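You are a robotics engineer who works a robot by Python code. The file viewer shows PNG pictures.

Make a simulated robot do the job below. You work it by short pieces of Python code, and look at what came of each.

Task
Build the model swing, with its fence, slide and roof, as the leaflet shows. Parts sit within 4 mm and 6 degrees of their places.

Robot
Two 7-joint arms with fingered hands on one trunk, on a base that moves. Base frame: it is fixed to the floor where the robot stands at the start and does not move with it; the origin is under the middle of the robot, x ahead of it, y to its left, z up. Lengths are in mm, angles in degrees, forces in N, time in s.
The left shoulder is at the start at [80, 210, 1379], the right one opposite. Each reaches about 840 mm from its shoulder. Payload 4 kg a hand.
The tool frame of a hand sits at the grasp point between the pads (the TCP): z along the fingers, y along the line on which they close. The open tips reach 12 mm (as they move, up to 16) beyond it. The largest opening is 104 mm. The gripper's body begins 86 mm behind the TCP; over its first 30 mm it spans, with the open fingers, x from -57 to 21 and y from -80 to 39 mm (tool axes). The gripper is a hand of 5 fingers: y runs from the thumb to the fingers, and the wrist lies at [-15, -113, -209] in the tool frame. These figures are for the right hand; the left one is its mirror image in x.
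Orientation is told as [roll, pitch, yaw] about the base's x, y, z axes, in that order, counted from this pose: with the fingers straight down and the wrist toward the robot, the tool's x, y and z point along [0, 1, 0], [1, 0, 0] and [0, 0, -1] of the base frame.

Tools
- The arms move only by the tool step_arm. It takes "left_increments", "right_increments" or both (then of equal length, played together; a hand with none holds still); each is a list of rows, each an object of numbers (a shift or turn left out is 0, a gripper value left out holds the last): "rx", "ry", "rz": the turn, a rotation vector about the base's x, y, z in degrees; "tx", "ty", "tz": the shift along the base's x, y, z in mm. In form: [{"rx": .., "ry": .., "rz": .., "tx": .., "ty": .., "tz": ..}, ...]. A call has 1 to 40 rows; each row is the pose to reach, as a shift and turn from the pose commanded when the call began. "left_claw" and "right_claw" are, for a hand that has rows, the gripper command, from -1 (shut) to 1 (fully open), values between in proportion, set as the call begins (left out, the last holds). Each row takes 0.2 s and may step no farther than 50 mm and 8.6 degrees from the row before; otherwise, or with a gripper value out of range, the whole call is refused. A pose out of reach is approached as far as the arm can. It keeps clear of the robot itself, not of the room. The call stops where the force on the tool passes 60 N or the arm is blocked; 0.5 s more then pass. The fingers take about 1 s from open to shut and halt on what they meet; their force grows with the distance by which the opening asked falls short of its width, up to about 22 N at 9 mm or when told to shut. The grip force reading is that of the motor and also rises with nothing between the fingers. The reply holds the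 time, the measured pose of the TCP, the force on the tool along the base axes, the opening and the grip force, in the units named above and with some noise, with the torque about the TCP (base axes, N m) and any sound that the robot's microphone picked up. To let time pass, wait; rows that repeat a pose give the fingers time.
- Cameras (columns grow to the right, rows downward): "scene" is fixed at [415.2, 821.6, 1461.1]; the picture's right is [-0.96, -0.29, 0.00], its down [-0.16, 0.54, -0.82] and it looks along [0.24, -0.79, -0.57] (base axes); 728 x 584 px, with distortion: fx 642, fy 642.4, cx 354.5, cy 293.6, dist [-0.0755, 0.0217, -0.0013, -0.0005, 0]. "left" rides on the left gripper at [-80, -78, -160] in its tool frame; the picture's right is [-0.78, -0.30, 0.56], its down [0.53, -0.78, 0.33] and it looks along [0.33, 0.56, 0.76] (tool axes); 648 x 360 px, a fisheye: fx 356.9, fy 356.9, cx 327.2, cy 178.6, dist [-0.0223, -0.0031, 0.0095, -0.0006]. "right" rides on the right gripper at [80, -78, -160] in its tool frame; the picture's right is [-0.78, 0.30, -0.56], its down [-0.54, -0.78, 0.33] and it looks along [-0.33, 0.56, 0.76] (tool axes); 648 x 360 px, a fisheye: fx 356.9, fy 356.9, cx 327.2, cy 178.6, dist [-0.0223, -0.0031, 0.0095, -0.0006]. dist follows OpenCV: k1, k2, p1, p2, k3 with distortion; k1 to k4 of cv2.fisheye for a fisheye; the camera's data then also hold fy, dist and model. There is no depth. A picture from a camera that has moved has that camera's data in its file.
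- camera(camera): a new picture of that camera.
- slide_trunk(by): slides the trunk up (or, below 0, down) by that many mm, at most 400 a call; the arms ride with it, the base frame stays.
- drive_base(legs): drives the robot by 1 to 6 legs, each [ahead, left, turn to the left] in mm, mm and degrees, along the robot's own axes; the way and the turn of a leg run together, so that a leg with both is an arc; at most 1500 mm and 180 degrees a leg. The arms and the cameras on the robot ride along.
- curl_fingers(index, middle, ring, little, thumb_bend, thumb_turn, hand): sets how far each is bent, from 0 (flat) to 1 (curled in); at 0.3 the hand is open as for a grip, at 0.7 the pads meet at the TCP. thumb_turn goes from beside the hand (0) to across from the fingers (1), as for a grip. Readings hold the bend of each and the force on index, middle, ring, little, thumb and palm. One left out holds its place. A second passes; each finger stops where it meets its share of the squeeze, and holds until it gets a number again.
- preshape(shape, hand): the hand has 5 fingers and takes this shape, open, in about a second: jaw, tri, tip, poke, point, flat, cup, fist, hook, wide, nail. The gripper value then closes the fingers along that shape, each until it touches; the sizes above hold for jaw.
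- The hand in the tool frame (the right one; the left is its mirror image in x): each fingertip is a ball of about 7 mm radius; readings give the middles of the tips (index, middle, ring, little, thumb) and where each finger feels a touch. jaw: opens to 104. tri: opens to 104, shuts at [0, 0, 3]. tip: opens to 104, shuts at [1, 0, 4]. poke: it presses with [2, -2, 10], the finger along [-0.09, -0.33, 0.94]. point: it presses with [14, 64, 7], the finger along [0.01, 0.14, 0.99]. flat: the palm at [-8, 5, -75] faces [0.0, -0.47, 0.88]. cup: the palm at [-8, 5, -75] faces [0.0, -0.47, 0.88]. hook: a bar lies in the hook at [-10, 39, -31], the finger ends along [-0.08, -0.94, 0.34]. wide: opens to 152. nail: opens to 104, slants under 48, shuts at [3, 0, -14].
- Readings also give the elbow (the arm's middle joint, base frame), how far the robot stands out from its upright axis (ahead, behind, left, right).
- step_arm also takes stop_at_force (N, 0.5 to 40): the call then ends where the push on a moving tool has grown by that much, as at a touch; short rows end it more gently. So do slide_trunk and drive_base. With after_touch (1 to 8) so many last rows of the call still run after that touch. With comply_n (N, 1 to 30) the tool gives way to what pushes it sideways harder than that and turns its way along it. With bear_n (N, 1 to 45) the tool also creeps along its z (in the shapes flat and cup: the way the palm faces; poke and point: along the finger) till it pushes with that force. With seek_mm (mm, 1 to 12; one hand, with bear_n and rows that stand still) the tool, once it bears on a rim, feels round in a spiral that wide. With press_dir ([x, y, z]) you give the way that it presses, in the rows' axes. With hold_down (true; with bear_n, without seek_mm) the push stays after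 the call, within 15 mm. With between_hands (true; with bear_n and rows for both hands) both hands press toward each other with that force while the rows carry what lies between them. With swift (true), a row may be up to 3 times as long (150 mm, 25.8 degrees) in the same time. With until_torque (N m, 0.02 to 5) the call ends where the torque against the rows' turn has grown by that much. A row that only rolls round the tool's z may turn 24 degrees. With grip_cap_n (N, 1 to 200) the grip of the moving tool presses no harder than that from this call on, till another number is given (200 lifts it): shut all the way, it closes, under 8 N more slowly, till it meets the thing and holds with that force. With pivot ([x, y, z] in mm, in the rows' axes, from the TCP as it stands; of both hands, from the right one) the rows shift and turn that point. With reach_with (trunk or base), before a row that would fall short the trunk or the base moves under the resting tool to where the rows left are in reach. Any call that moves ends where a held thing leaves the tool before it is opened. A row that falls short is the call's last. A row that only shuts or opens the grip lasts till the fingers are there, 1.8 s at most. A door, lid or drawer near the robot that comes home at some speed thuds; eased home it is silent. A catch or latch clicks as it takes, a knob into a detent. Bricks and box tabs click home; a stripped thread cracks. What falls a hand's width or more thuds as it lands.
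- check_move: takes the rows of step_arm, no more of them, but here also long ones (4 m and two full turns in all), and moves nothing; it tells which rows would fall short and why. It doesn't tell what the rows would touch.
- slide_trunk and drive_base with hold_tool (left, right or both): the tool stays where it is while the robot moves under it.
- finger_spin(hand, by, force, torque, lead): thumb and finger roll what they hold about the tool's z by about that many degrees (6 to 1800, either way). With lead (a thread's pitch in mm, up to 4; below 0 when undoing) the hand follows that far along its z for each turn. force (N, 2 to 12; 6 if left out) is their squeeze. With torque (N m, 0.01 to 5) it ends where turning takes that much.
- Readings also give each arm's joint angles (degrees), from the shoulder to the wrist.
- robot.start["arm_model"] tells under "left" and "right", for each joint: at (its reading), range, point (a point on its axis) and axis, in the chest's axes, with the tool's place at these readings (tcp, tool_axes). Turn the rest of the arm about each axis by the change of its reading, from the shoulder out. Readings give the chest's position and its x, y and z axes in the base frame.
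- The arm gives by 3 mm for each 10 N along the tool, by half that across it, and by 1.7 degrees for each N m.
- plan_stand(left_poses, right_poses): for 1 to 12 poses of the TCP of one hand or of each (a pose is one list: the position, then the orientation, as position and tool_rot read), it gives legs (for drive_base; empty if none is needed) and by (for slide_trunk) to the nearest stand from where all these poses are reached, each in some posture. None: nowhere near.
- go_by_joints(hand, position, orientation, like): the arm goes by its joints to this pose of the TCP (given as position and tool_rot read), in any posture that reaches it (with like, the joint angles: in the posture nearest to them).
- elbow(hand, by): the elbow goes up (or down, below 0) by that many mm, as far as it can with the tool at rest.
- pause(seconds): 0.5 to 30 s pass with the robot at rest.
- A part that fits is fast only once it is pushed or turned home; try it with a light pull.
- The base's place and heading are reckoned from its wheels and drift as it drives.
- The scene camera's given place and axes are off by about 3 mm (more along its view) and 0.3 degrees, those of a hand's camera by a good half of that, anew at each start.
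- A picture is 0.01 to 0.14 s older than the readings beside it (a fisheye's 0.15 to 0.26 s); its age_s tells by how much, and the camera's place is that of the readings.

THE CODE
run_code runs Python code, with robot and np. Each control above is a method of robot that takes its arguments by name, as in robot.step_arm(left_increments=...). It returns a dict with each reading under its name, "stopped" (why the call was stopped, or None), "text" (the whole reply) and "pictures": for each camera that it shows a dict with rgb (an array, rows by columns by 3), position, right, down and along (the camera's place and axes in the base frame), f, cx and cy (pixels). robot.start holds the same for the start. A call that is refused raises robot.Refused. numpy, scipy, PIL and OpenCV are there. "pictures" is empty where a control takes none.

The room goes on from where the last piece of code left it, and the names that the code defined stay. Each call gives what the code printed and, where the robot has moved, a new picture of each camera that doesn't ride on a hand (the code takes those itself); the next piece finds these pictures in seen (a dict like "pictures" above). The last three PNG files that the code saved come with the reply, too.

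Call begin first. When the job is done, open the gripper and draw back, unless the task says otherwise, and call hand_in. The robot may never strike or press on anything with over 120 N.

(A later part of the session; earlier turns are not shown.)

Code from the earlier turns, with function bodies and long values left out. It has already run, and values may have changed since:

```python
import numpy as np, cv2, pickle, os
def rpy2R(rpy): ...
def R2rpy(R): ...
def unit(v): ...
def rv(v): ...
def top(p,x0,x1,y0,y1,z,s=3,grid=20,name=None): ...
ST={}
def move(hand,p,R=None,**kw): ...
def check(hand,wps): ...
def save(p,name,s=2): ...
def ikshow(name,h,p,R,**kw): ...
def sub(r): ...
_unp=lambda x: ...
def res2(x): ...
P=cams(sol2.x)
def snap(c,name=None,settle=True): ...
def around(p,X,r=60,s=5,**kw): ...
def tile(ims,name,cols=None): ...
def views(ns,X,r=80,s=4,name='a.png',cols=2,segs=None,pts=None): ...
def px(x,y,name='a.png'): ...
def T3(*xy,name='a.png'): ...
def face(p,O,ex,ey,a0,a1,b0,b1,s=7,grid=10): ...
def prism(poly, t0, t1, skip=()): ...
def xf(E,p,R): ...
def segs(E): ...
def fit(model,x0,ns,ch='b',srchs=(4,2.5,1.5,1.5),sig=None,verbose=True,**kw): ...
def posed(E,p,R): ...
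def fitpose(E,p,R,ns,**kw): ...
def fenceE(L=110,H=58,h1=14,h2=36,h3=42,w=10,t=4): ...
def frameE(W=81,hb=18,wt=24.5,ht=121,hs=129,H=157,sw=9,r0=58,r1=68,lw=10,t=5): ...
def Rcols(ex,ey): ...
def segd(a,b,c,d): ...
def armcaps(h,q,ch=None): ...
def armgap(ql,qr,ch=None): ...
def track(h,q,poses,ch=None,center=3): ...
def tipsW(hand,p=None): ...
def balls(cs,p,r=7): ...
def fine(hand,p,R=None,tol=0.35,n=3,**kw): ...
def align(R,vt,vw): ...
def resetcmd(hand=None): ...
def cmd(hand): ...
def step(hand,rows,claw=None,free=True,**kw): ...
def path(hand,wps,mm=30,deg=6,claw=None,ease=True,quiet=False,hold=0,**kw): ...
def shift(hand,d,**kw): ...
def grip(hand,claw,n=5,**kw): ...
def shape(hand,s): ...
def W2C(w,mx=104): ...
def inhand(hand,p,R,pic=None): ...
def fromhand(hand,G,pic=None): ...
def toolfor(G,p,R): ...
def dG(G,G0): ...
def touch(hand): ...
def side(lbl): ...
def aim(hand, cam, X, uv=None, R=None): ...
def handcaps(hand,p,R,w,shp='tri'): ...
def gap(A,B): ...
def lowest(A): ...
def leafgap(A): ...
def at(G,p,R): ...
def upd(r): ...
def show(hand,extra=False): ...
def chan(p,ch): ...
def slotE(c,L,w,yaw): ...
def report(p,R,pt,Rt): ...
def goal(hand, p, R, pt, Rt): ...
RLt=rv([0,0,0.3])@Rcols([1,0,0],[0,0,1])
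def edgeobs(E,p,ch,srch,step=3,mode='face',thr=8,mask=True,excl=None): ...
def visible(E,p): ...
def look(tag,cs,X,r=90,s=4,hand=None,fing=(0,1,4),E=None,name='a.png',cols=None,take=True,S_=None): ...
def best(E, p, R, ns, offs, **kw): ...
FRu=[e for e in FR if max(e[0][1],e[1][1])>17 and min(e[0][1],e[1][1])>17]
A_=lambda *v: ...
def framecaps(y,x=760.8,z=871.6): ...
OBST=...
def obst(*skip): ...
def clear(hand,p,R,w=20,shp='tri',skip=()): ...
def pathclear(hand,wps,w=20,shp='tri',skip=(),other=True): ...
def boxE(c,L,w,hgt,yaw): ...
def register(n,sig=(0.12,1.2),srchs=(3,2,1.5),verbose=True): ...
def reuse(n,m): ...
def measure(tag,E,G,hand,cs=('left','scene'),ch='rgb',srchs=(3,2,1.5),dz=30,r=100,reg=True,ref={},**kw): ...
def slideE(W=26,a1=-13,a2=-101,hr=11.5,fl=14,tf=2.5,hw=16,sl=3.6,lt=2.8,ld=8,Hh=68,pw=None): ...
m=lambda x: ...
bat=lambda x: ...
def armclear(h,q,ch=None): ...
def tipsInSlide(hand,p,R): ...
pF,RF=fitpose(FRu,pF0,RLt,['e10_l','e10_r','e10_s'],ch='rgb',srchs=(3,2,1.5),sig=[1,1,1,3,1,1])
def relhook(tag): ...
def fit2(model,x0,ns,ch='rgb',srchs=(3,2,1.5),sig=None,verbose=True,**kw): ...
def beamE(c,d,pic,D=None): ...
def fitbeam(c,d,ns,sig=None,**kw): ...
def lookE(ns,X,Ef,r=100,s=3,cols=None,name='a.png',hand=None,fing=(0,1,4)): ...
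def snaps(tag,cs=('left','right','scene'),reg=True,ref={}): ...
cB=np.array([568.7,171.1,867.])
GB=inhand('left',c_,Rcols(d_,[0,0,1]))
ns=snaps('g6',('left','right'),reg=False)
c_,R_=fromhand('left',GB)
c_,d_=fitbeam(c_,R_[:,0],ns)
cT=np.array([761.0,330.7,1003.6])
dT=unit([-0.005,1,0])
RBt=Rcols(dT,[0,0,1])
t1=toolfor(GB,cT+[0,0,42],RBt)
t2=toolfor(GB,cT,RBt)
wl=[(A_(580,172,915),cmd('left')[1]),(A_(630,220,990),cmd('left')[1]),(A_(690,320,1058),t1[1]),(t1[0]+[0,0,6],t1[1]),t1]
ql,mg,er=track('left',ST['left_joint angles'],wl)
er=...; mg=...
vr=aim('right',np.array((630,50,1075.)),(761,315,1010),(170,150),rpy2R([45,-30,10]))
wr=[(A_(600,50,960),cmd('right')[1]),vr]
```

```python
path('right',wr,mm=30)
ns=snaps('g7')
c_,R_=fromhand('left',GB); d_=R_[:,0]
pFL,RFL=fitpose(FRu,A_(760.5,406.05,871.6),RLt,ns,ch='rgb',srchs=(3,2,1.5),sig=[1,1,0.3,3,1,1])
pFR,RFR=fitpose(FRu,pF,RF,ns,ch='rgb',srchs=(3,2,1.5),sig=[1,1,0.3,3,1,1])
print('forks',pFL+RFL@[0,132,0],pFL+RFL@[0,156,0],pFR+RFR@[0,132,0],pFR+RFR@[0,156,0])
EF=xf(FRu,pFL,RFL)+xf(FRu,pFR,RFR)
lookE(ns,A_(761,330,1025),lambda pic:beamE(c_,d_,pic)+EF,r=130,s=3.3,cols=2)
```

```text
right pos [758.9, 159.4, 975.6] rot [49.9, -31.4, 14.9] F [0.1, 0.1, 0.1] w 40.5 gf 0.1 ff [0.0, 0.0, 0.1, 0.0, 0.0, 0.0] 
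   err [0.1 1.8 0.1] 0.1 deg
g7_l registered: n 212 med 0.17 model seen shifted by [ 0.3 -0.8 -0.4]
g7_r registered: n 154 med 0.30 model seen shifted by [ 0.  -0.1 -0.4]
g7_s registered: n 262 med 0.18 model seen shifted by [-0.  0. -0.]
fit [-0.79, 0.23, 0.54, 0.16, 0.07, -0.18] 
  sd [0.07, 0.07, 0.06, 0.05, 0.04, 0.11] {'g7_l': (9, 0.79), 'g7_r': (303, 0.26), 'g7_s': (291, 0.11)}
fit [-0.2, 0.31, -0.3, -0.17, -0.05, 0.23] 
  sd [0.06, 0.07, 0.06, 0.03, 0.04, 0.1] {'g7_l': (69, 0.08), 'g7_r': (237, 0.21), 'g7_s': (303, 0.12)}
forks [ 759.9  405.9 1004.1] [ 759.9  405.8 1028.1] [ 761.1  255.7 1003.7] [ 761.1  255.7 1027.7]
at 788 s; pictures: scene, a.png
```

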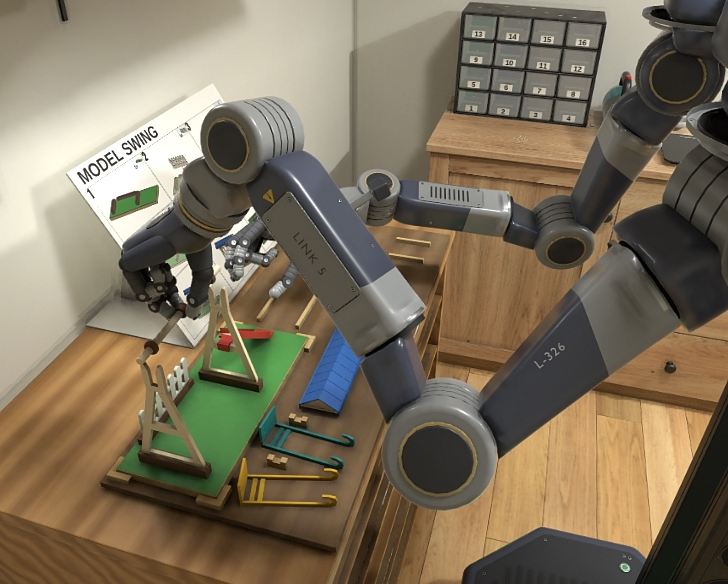

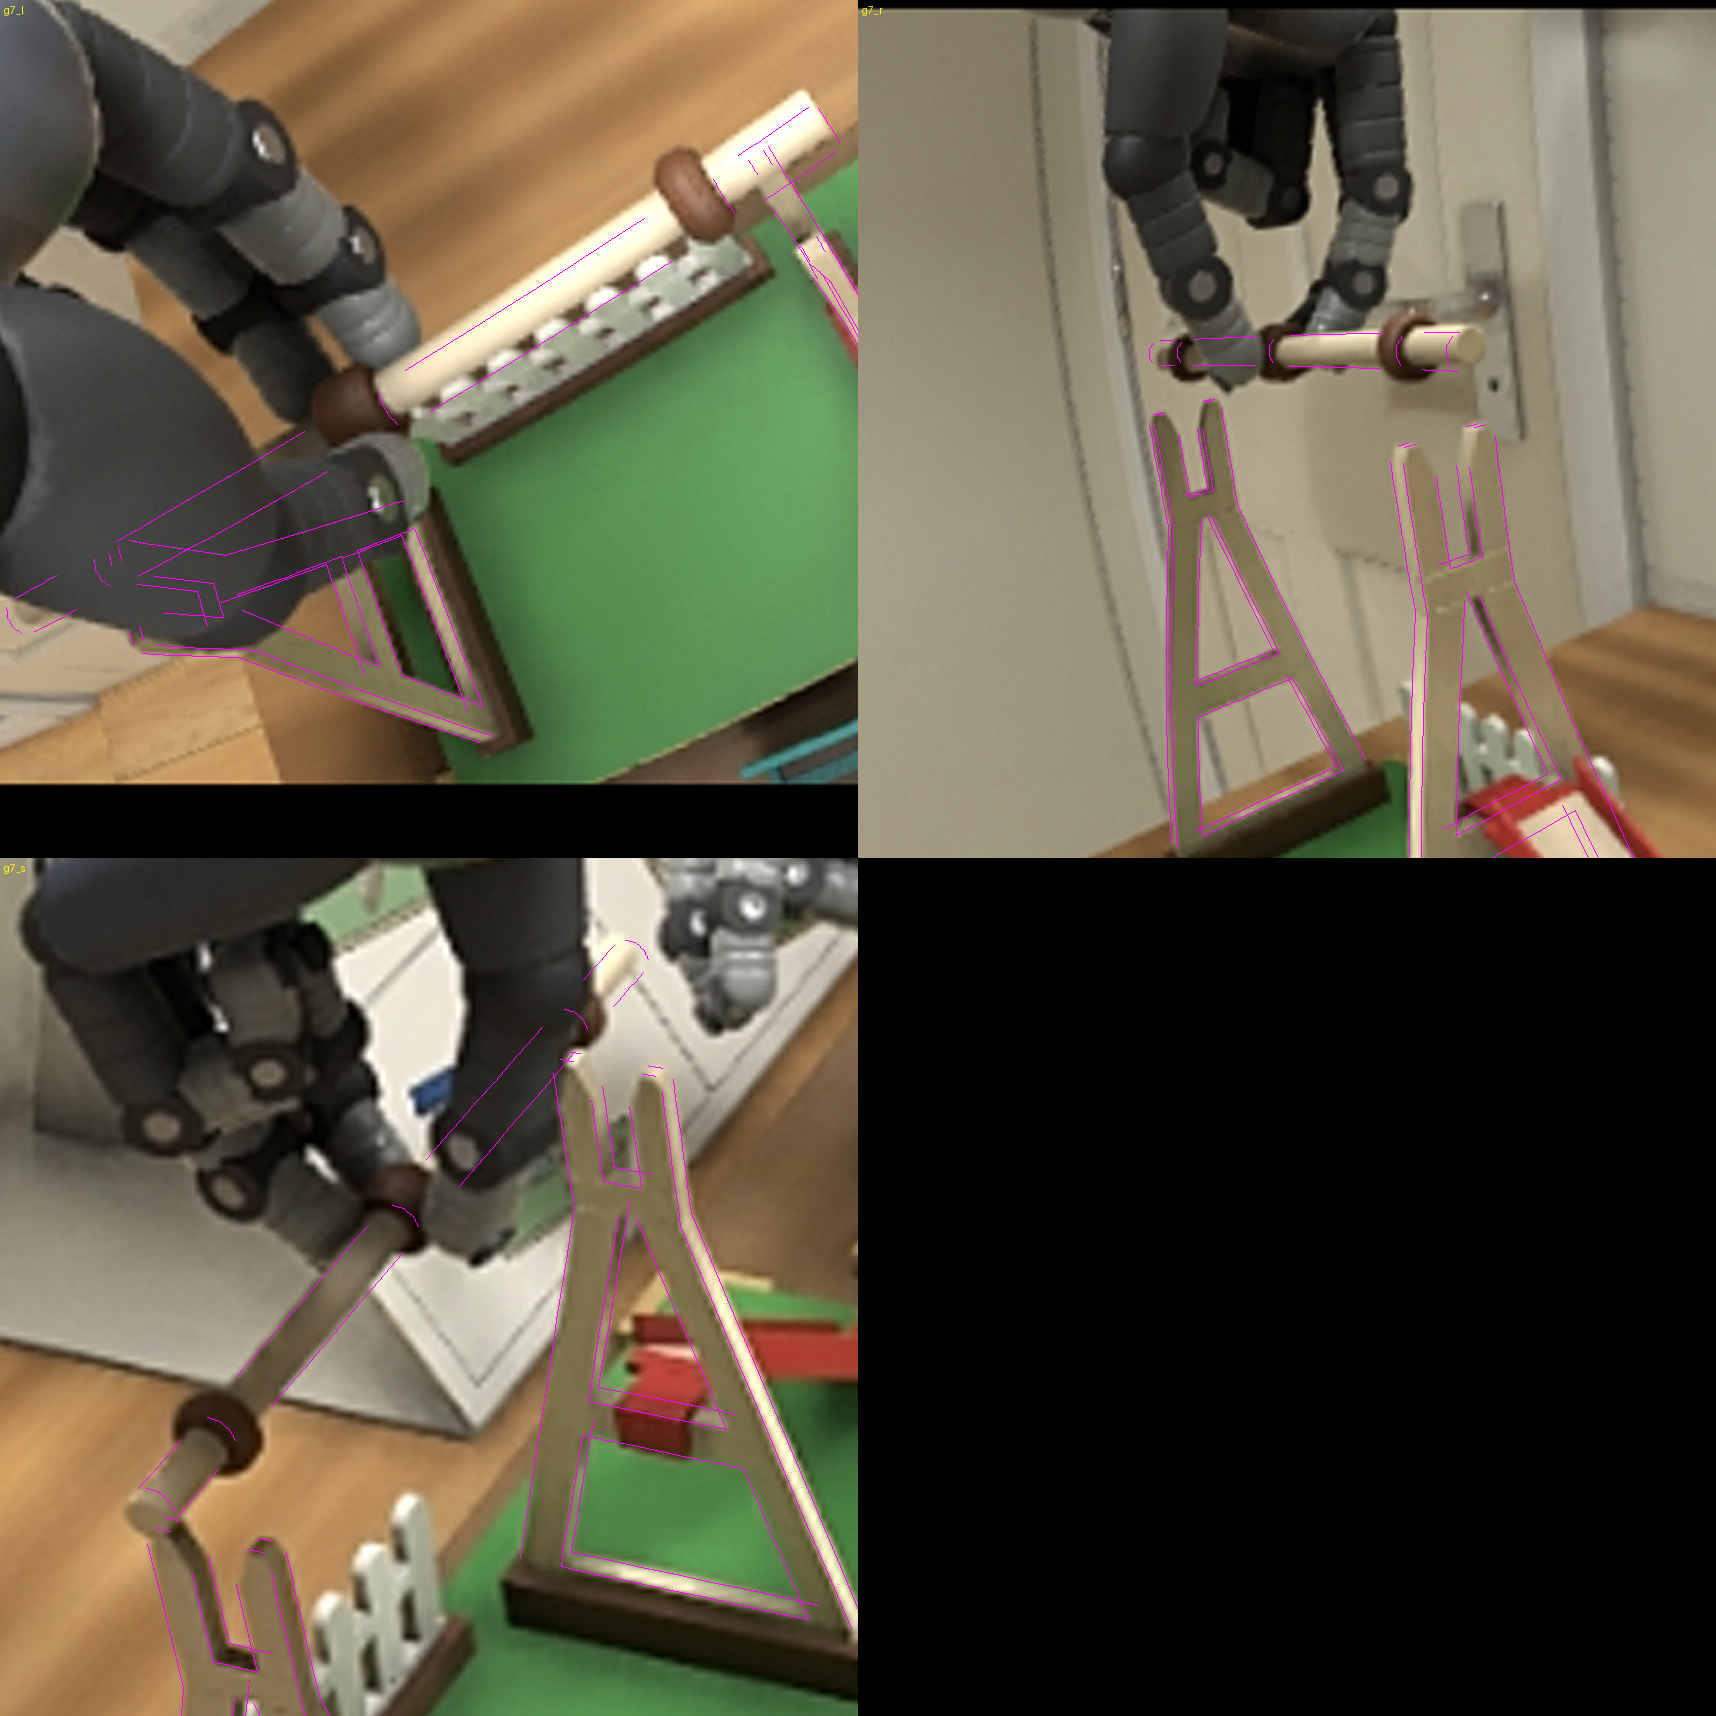

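```python
fL=A_(760.0,405.9,1003.7); fR=A_(761.1,255.7,1003.7); cT=(fL+fR)/2; dT=unit(fL-fR); RBt=Rcols(dT,[0,0,1])
def beamrep(c,d): print('over L fork',(c+d*75-fL).round(1),'over R fork',(c-d*75-fR).round(1))
c_,d_=fitbeam(c_,d_,ns,srchs=(6,4,2.5,1.5)); beamrep(c_,d_)
lookE(ns,A_(761,330,1035),lambda pic:beamE(c_,d_,pic),r=130,s=2.4,cols=3,name='b.png')
GB=inhand('left',c_,Rcols(d_,[0,0,1]))
move('left',*toolfor(GB,cT+[0,0,31],RBt),mm=3,deg=0.7,stop_at_force=2.5)
ns=snaps('g8',ref={'right':'g7_r','scene':'g7_s'})
c_,R_=fromhand('left',GB); c_,d_=fitbeam(c_,R_[:,0],ns,srchs=(4,2.5,1.5)); beamrep(c_,d_)
lookE(ns,A_(761,330,1030),lambda pic:beamE(c_,d_,pic),r=130,s=2.4,cols=3)
```

```text
fit [2.24, 0.19, -0.74, -0.39, -2.19] 
  sd [0.05, 0.06, 0.06, 0.09, 0.1] {'g7_l': (47, 0.14), 'g7_r': (62, 0.28), 'g7_s': (63, 0.14)}
over L fork [ 1.   0.9 39.4] over R fork [ 2.   1.1 43.1]
left pos [760.7, 332.4, 1038.9] rot [1.0, 0.2, -0.6] F [-1.0, -1.1, -0.8] w 9.7 gf 8.7 ff [2.5, 5.6, 0.1, 0.0, 7.4, 0.0] 
   touch [[-5.9, 5.3, 3.7], [6.2, 5.9, 3.8], None, None, [1.3, -8.1, 3.3]] tips [[-9.8, 10.4, 3.9], [10.0, 9.7, 4.6], [0.7, -13.0, 3.4]]
   err [ 0.2  1.3 -1.7] 0.4 deg
g8_l registered: n 211 med 0.17 model seen shifted by [ 0.4 -0.6  0. ]
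fit [0.26, -0.19, 1.39, 4.23, 2.79] 
  sd [0.06, 0.06, 0.08, 0.1, 0.13] {'g8_l': (45, 0.1), 'g8_r': (59, 0.36), 'g8_s': (69, 0.12)}
over L fork [ 4.2  0.9 32.8] over R fork [-3.3  1.3 28.9]
at 791 s; pictures: scene, b.png, a.png
```

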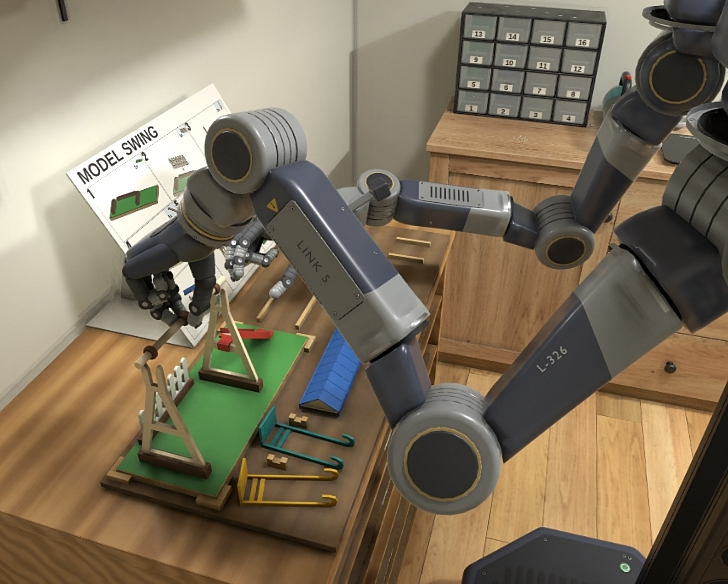

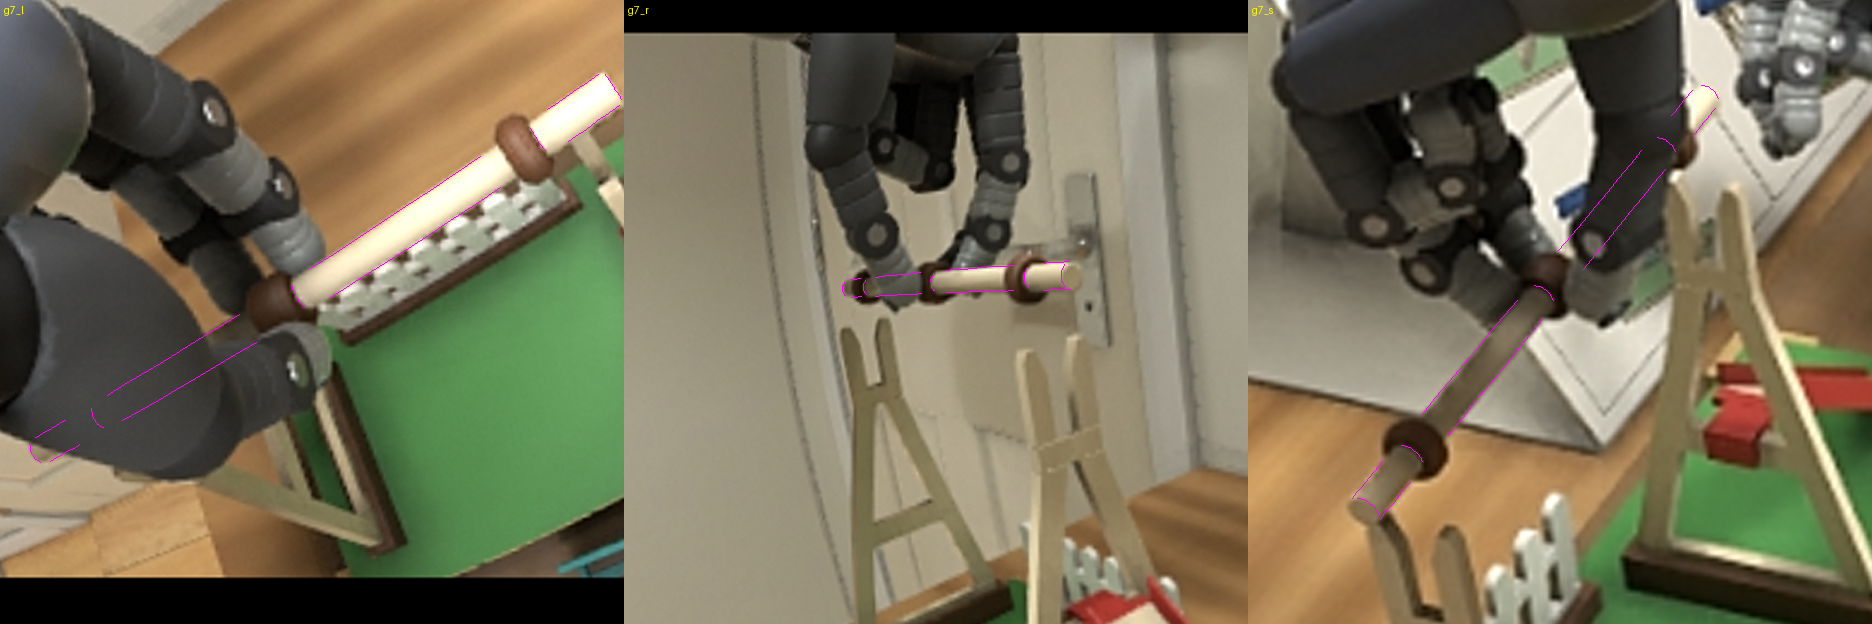

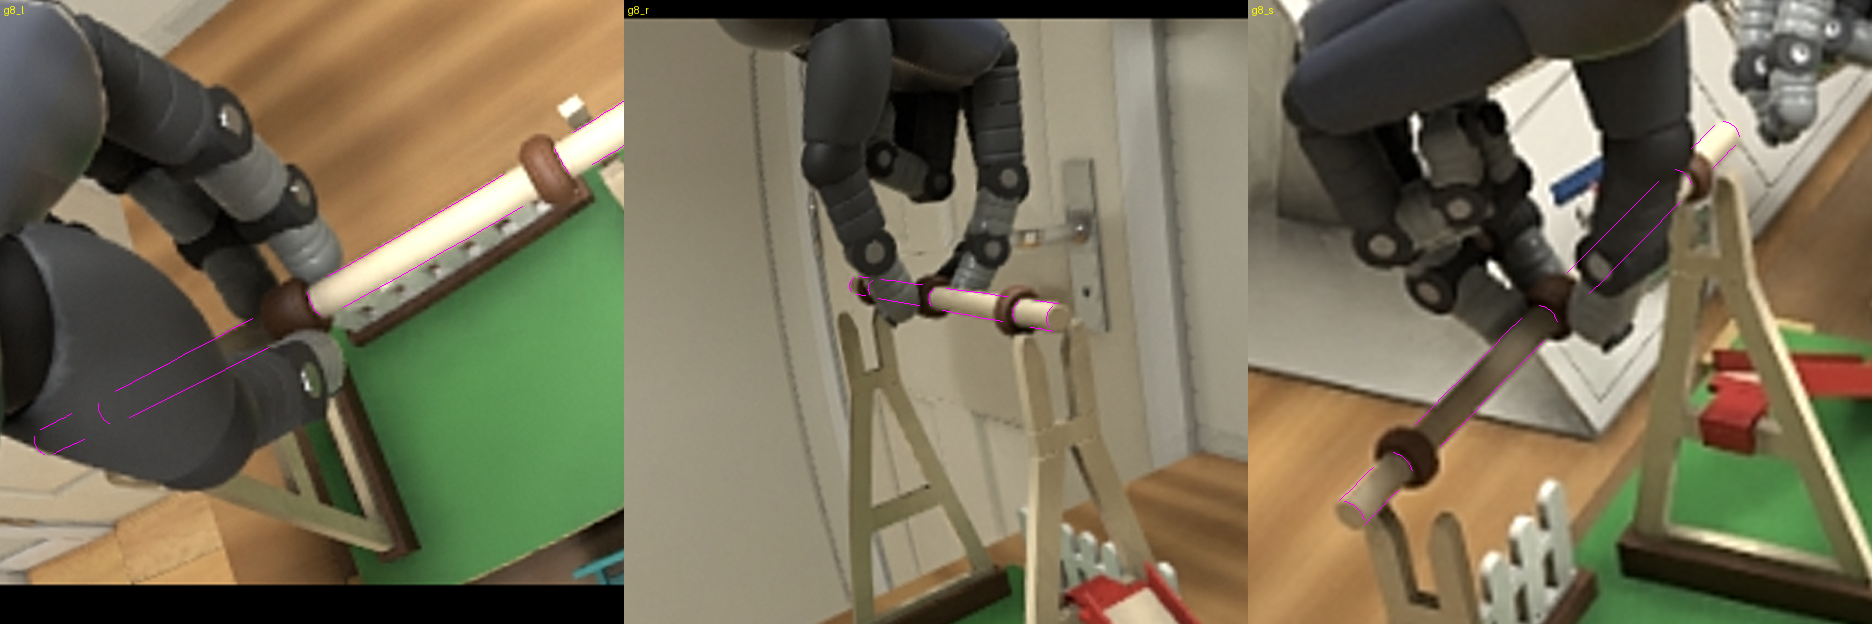

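```python
d2=unit(d_+fromhand('left',GB)[1][:,0]); GB=inhand('left',c_,Rcols(d2,[0,0,1]))
move('left',*toolfor(GB,cT+[0,0,30],RBt),mm=1,deg=0.5,stop_at_force=2.5)
r=move('left',*toolfor(GB,cT+[0,0,14],RBt),mm=1.2,ease=False,stop_at_force=2.5)
ns=snaps('g9',ref={'right':'g7_r','scene':'g7_s'}); print(ST['left_mean force'])
c_,R_=fromhand('left',GB); c_,d_=fitbeam(c_,R_[:,0],ns,srchs=(5,3,2,1.5)); beamrep(c_,d_)
lookE(ns,A_(761,330,1020),lambda pic:beamE(c_,d_,pic),r=130,s=2.4,cols=3)
```

```text
left pos [762.1, 333.1, 1037.9] rot [0.4, 0.3, 1.0] F [-0.2, 0.5, 0.2] w 9.3 gf 9.0 ff [3.4, 5.0, 0.0, 0.0, 8.1, 0.0] 
   touch [[-7.0, 5.6, 4.2], [5.9, 6.6, 4.2], None, None, [-0.8, -7.8, 3.4]] tips [[-9.8, 10.4, 3.9], [9.3, 9.5, 3.5], [-0.2, -13.1, 3.6]]
   err [ 1.9  1.8 -0.3] 0.1 deg
left pos [761.3, 329.7, 1023.5] rot [0.4, 0.3, 0.9] F [0.1, -0.3, 0.1] w 8.8 gf 8.9 ff [3.5, 4.4, 0.1, 0.1, 7.3, 0.0] 
   touch [[-5.7, 6.9, 3.8], [5.4, 6.5, 4.0], None, None, [0.7, -6.7, 2.8]] tips [[-9.8, 10.4, 3.9], [9.7, 9.9, 3.6], [0.7, -12.8, 2.7]]
   err [ 1.1 -1.6  1.3] 0.1 deg
g9_l registered: n 161 med 0.15 model seen shifted by [ 0.5  0.6 -1.1]
[0.16, 0.45, -0.27]
fit [-1.41, 0.72, -1.98, -1.23, -0.35] 
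  sd [0.07, 0.06, 0.08, 0.12, 0.12] {'g9_l': (46, 0.26), 'g9_r': (57, 0.22), 'g9_s': (63, 0.28)}
over L fork [-1.5 -0.9 13. ] over R fork [ 0.6 -0.7 13.6]
at 796 s; pictures: scene, a.png
```

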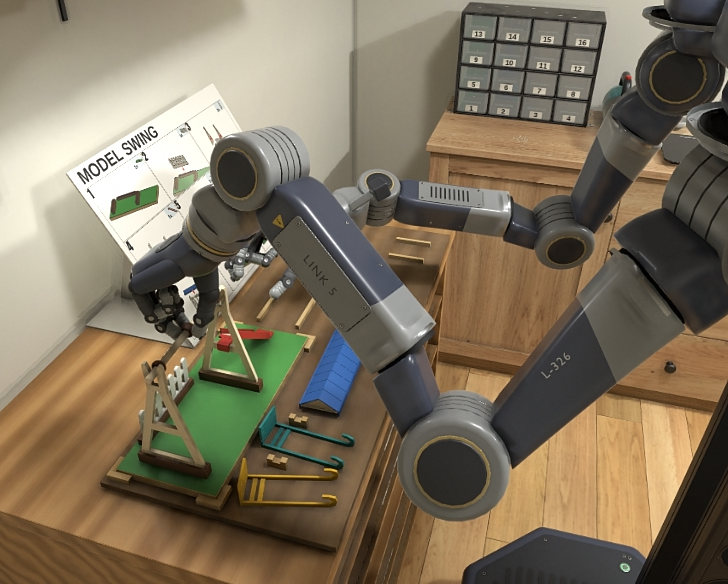

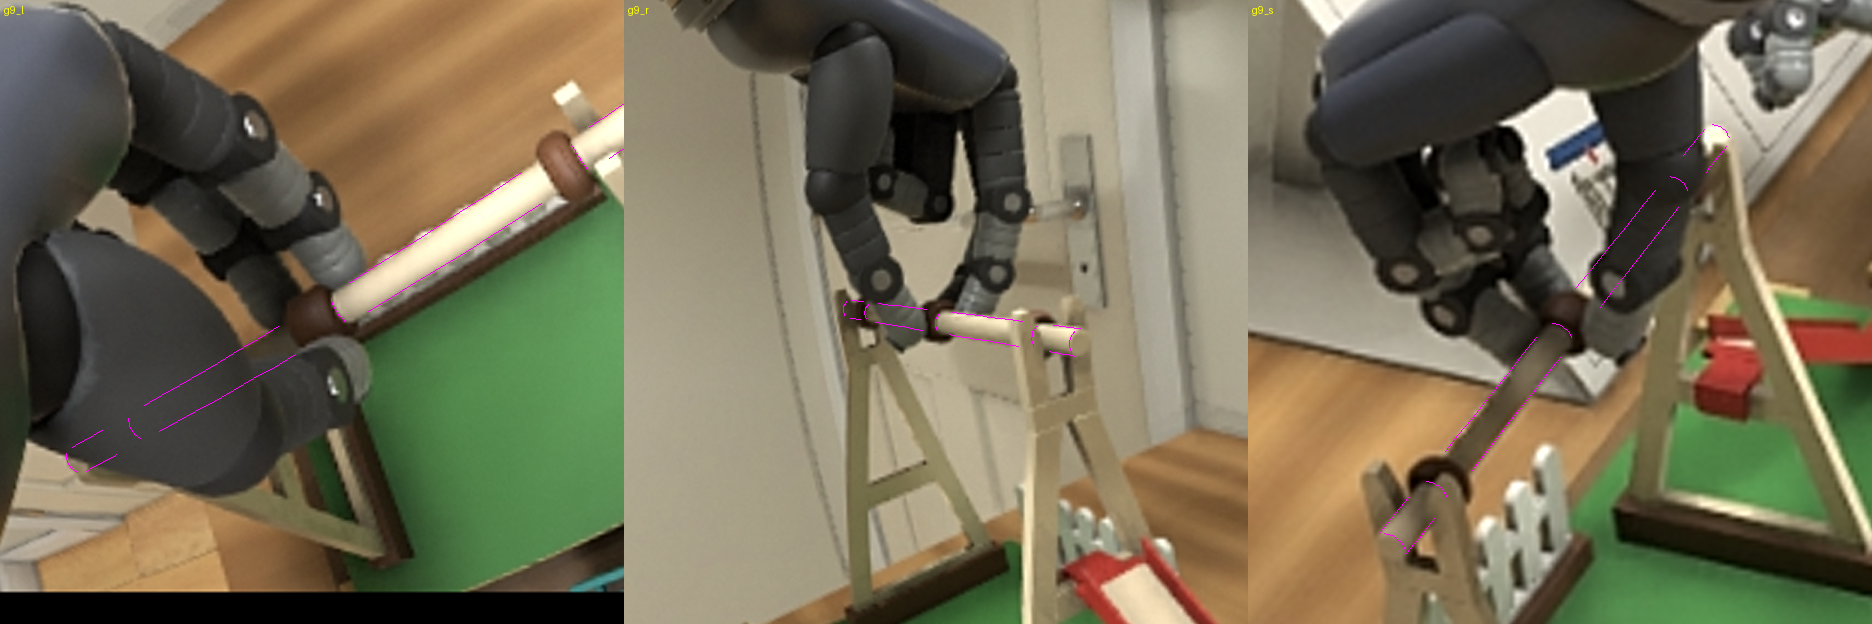

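```python
GB=inhand('left',c_,Rcols(d_,[0,0,1]))
tg=toolfor(GB,cT+[0,0,-1.5],RBt)
r=move('left',tg[0],rv([0,0,-0.4])@cmd('left')[1],mm=1.0,ease=False,stop_at_force=2.0)
ns=snaps('g10',ref={'right':'g7_r','scene':'g7_s'}); print(ST['left_mean force'])
c_,R_=fromhand('left',GB); c_,d_=fitbeam(c_,R_[:,0],ns,srchs=(5,3,2,1.5)); beamrep(c_,d_)
lookE(ns,A_(761,330,1010),lambda pic:beamE(c_,d_,pic),r=130,s=2.4,cols=3)
```

```text
left pos [761.6, 331.4, 1009.1] rot [0.4, 0.3, 0.4] F [0.1, 0.5, 1.4] w 8.9 gf 9.4 ff [3.6, 4.5, 0.0, 0.1, 7.8, 0.1] 
   touch [[-6.0, 5.6, 3.3], [6.1, 5.8, 3.9], None, None, [1.3, -7.1, 2.5]] tips [[-9.8, 10.4, 3.9], [9.7, 9.9, 3.6], [0.7, -12.8, 2.7]]
   err [-0.   0.8  0.4] 0.1 deg
g10_l registered: n 165 med 0.16 model seen shifted by [-0.3 -1.  -0.6]
[-0.66, -0.11, 1.33]
fit [0.46, -0.66, 1.06, 0.73, 0.06] 
  sd [0.07, 0.07, 0.1, 0.13, 0.18] {'g10_l': (45, 0.1), 'g10_r': (56, 0.39), 'g10_s': (57, 0.22)}
over L fork [ 0.6 -0.1 -0.4] over R fork [0.4 0.1 0.5]
at 800 s; pictures: scene, a.png
```

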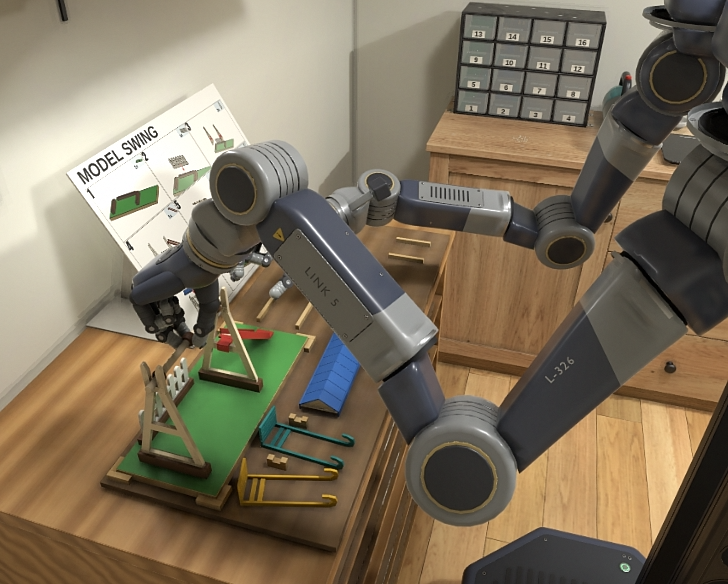

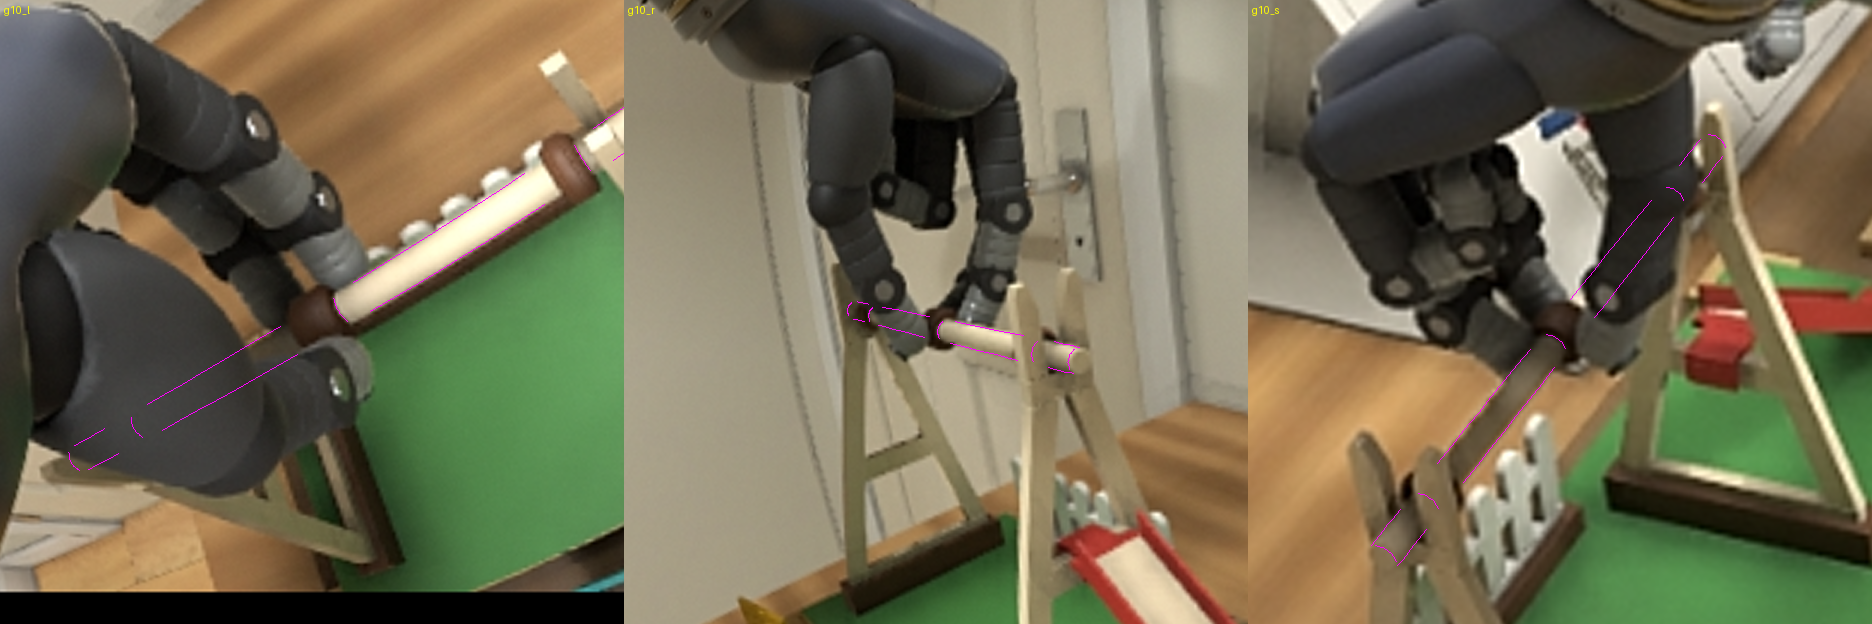

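```python
grip('left',W2C(17),4); grip('left',W2C(32),4)
shift('left',[0,0,40],mm=8,stop_at_force=3)
move('left',[660,360,1070],[0,-15,0],mm=25)
ns=snaps('g11',ref={'right':'g7_r','scene':'g7_s'})
c_,d_=fitbeam(c_,d_,ns,srchs=(3,2,1.5)); beamrep(c_,d_); cBf,dBf=c_,d_
lookE(ns,A_(761,330,990),lambda pic:beamE(c_,d_,pic)+EF,r=130,s=2.4,cols=3)
OBST['beam']=[(A_(761,243,1003.7),A_(760,419,1003.7),7,'beam')]
tile([top(P[n],560,710,280,440,863,s=5.5,grid=10) for n in ('s7','g11_s')],'b.png',2)
```

```text
left pos [763.6, 331.9, 1008.8] rot [0.3, 0.4, 0.5] F [0.7, 0.0, -0.1] w 16.1 gf 0.1 ff [0.1, 0.0, 0.0, 0.0, 0.0, 0.1] 
left pos [763.5, 331.9, 1008.8] rot [0.3, 0.4, 0.5] F [-0.6, 0.2, 0.4] w 29.8 gf 0.1 ff [0.0, 0.1, 0.0, 0.1, 0.0, 0.0] 
left pos [761.4, 330.2, 1048.4] rot [0.3, 0.5, 0.4] F [-0.2, -0.3, -0.1] w 29.8 gf 0.1 ff [0.1, 0.0, 0.1, 0.0, 0.0, 0.0] 
   err [-0.2 -0.5 -0.4] 0.3 deg
left pos [660.8, 360.2, 1071.0] rot [0.2, -14.6, 0.0] F [0.2, 0.2, -0.5] w 29.8 gf 0.1 ff [0.0, 0.0, 0.2, 0.1, 0.0, 0.0] 
   err [0.8 0.2 1. ] 0.4 deg
g11_l registered: n 244 med 0.22 model seen shifted by [ 0.9  0.2 -0.4]
fit [-0.38, -0.18, 0.39, -0.55, 0.87] 
  sd [0.1, 0.09, 0.08, 0.16, 0.13] {'g11_l': (60, 0.24), 'g11_r': (63, 0.22), 'g11_s': (70, 0.45)}
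over L fork [-0.2 -0.3  0.8] over R fork [ 0.5 -0.   0.1]
at 809 s; pictures: scene, a.png, b.png
```

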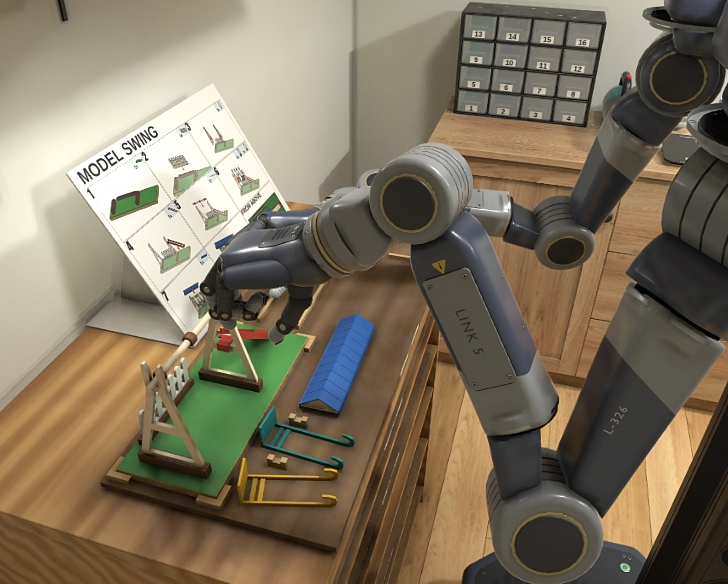

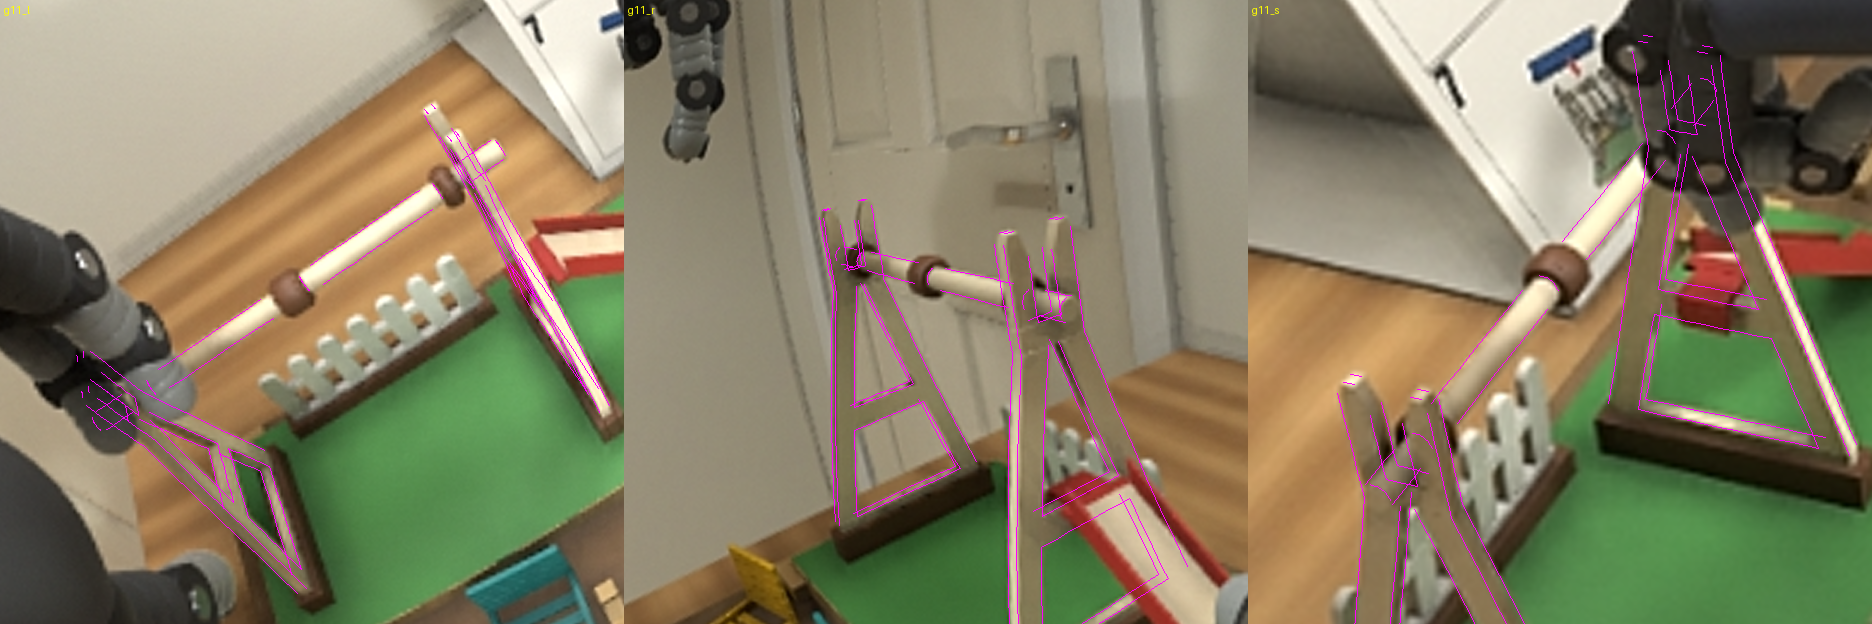

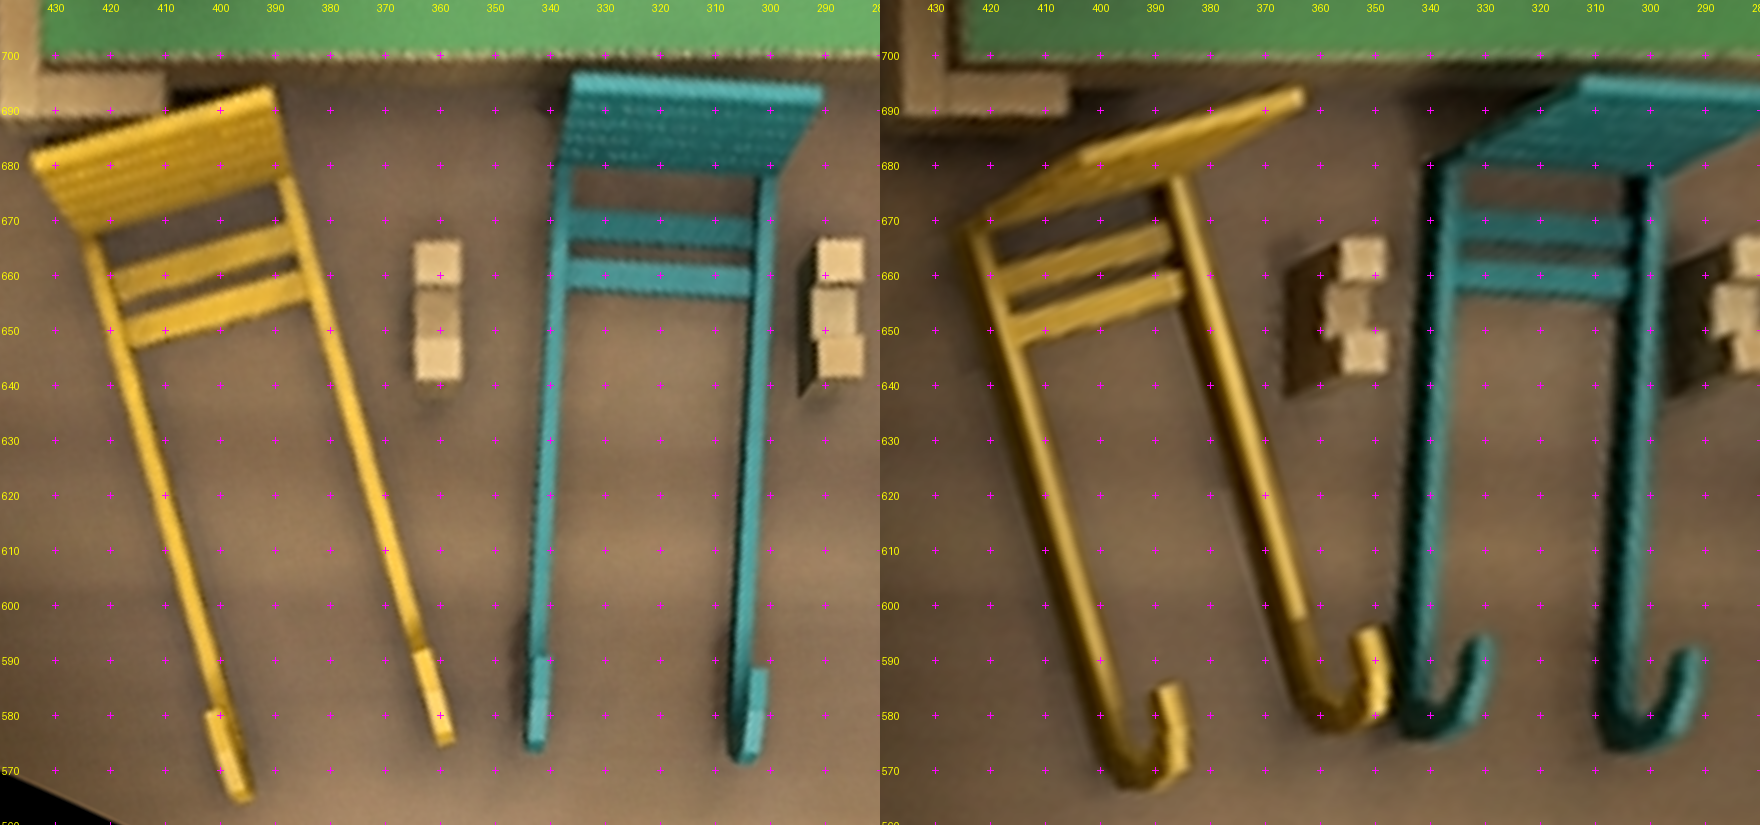

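```python
OBST['roof']=[(A_(636,80,868),A_(631,255,868),24,'roof')]
vl=aim('left',np.array((590,560,1030.)),(630,370,870),(470,170),rpy2R([-45,0,-10])); vr=aim('right',np.array((560,130,1060.)),(630,330,870),(180,170),rpy2R([45,0,10]))
for h_,v in (('left',vl),('right',vr)):
    print(v[0],R2rpy(v[1]),clear(h_,*v,30)); ikshow('',h_,*v)
```

```text
[633.5 480.3 857.3] [-47.5   4.6 -16.5] ((np.float64(36.0), 'ix1', 'seats'), (np.float64(839.0), 'md0'))
 left 
     margin 32 [ 72.  63. -97.  47. -48.  71. 140.] elbow [ 313.  592. 1109.]
     margin 24 [ 63.  44. -44.  47.  82. -91. -34.] elbow [ 325.  512. 1016.]
     margin 16 [ 52.  39. -14.  47.  62. -99. -37.] elbow [354. 471. 999.]
[618.6 193.9 885.2] [43.1  2.6 11.4] ((np.float64(-20.6), 'md0', 'roof'), (np.float64(868.0), 'md0'))
 right 
     margin 52 [-41.  10.  23.  95.  29. -62.  17.] elbow [270. -64. 944.]
     margin 52 [-13.   9.  -8.  95.  31. -60.  22.] elbow [278. -86. 944.]
     margin 52 [ 14.  11. -40.  95.  33. -57.  27.] elbow [ 290. -113.  946.]
at 809 s; pictures: none, as the robot has not moved
```

```python
vl=aim('left',np.array((560,570,1070.)),(630,370,870),(470,170),rpy2R([-45,0,-10])); vr=aim('right',np.array((540,130,1105.)),(630,330,870),(180,190),rpy2R([45,0,10]))
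wl=[(A_(620,450,1020),rpy2R([-20,-5,-5])),vl]; wr=[(A_(680,150,1010),cmd('right')[1]),vr]
for h_,w in (('left',wl),('right',wr)): print(w[-1][0],R2rpy(w[-1][1])); pathclear(h_,w,40); check(h_,w)
```

```text
[615.9 508.3 893.5] [-42.5   3.5 -11.8]
least gap (np.float64(62.7), 'ix0', 'seats', [617.0, 499.0, 915.0]) lowest (np.float64(875.6), 'md0')
every row is in reach
left fingertips at the last pose, as now bent (base frame): [[636.0, 494.0, 895.0], [638.0, 507.0, 882.0], [621.0, 563.0, 917.0], [623.0, 576.0, 914.0], [592.0, 511.0, 892.0]]
[610.1 178.1 929.3] [39.   0.7  7.5]
least gap (np.float64(21.2), 'md0', 'roof', [610.0, 178.0, 929.0]) lowest (np.float64(913.0), 'md0')
every row is in reach
right fingertips at the last pose, as now bent (base frame): [[638.0, 191.0, 932.0], [640.0, 177.0, 921.0], [612.0, 123.0, 958.0], [612.0, 110.0, 955.0], [582.0, 176.0, 928.0]]
at 809 s; pictures: scene
```

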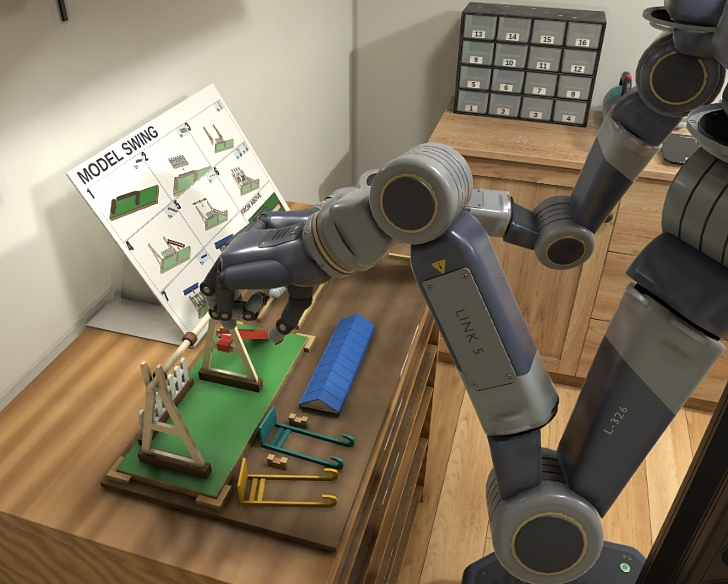

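```python
tile([save(P['g11_r'],None,1.5),save(P['e15_r'],None,1.5),save(P['g11_l'],None,1.5),save(P['s8'],None,1.5)],'a.png',2)
```

```text
at 809 s; pictures: a.png
```

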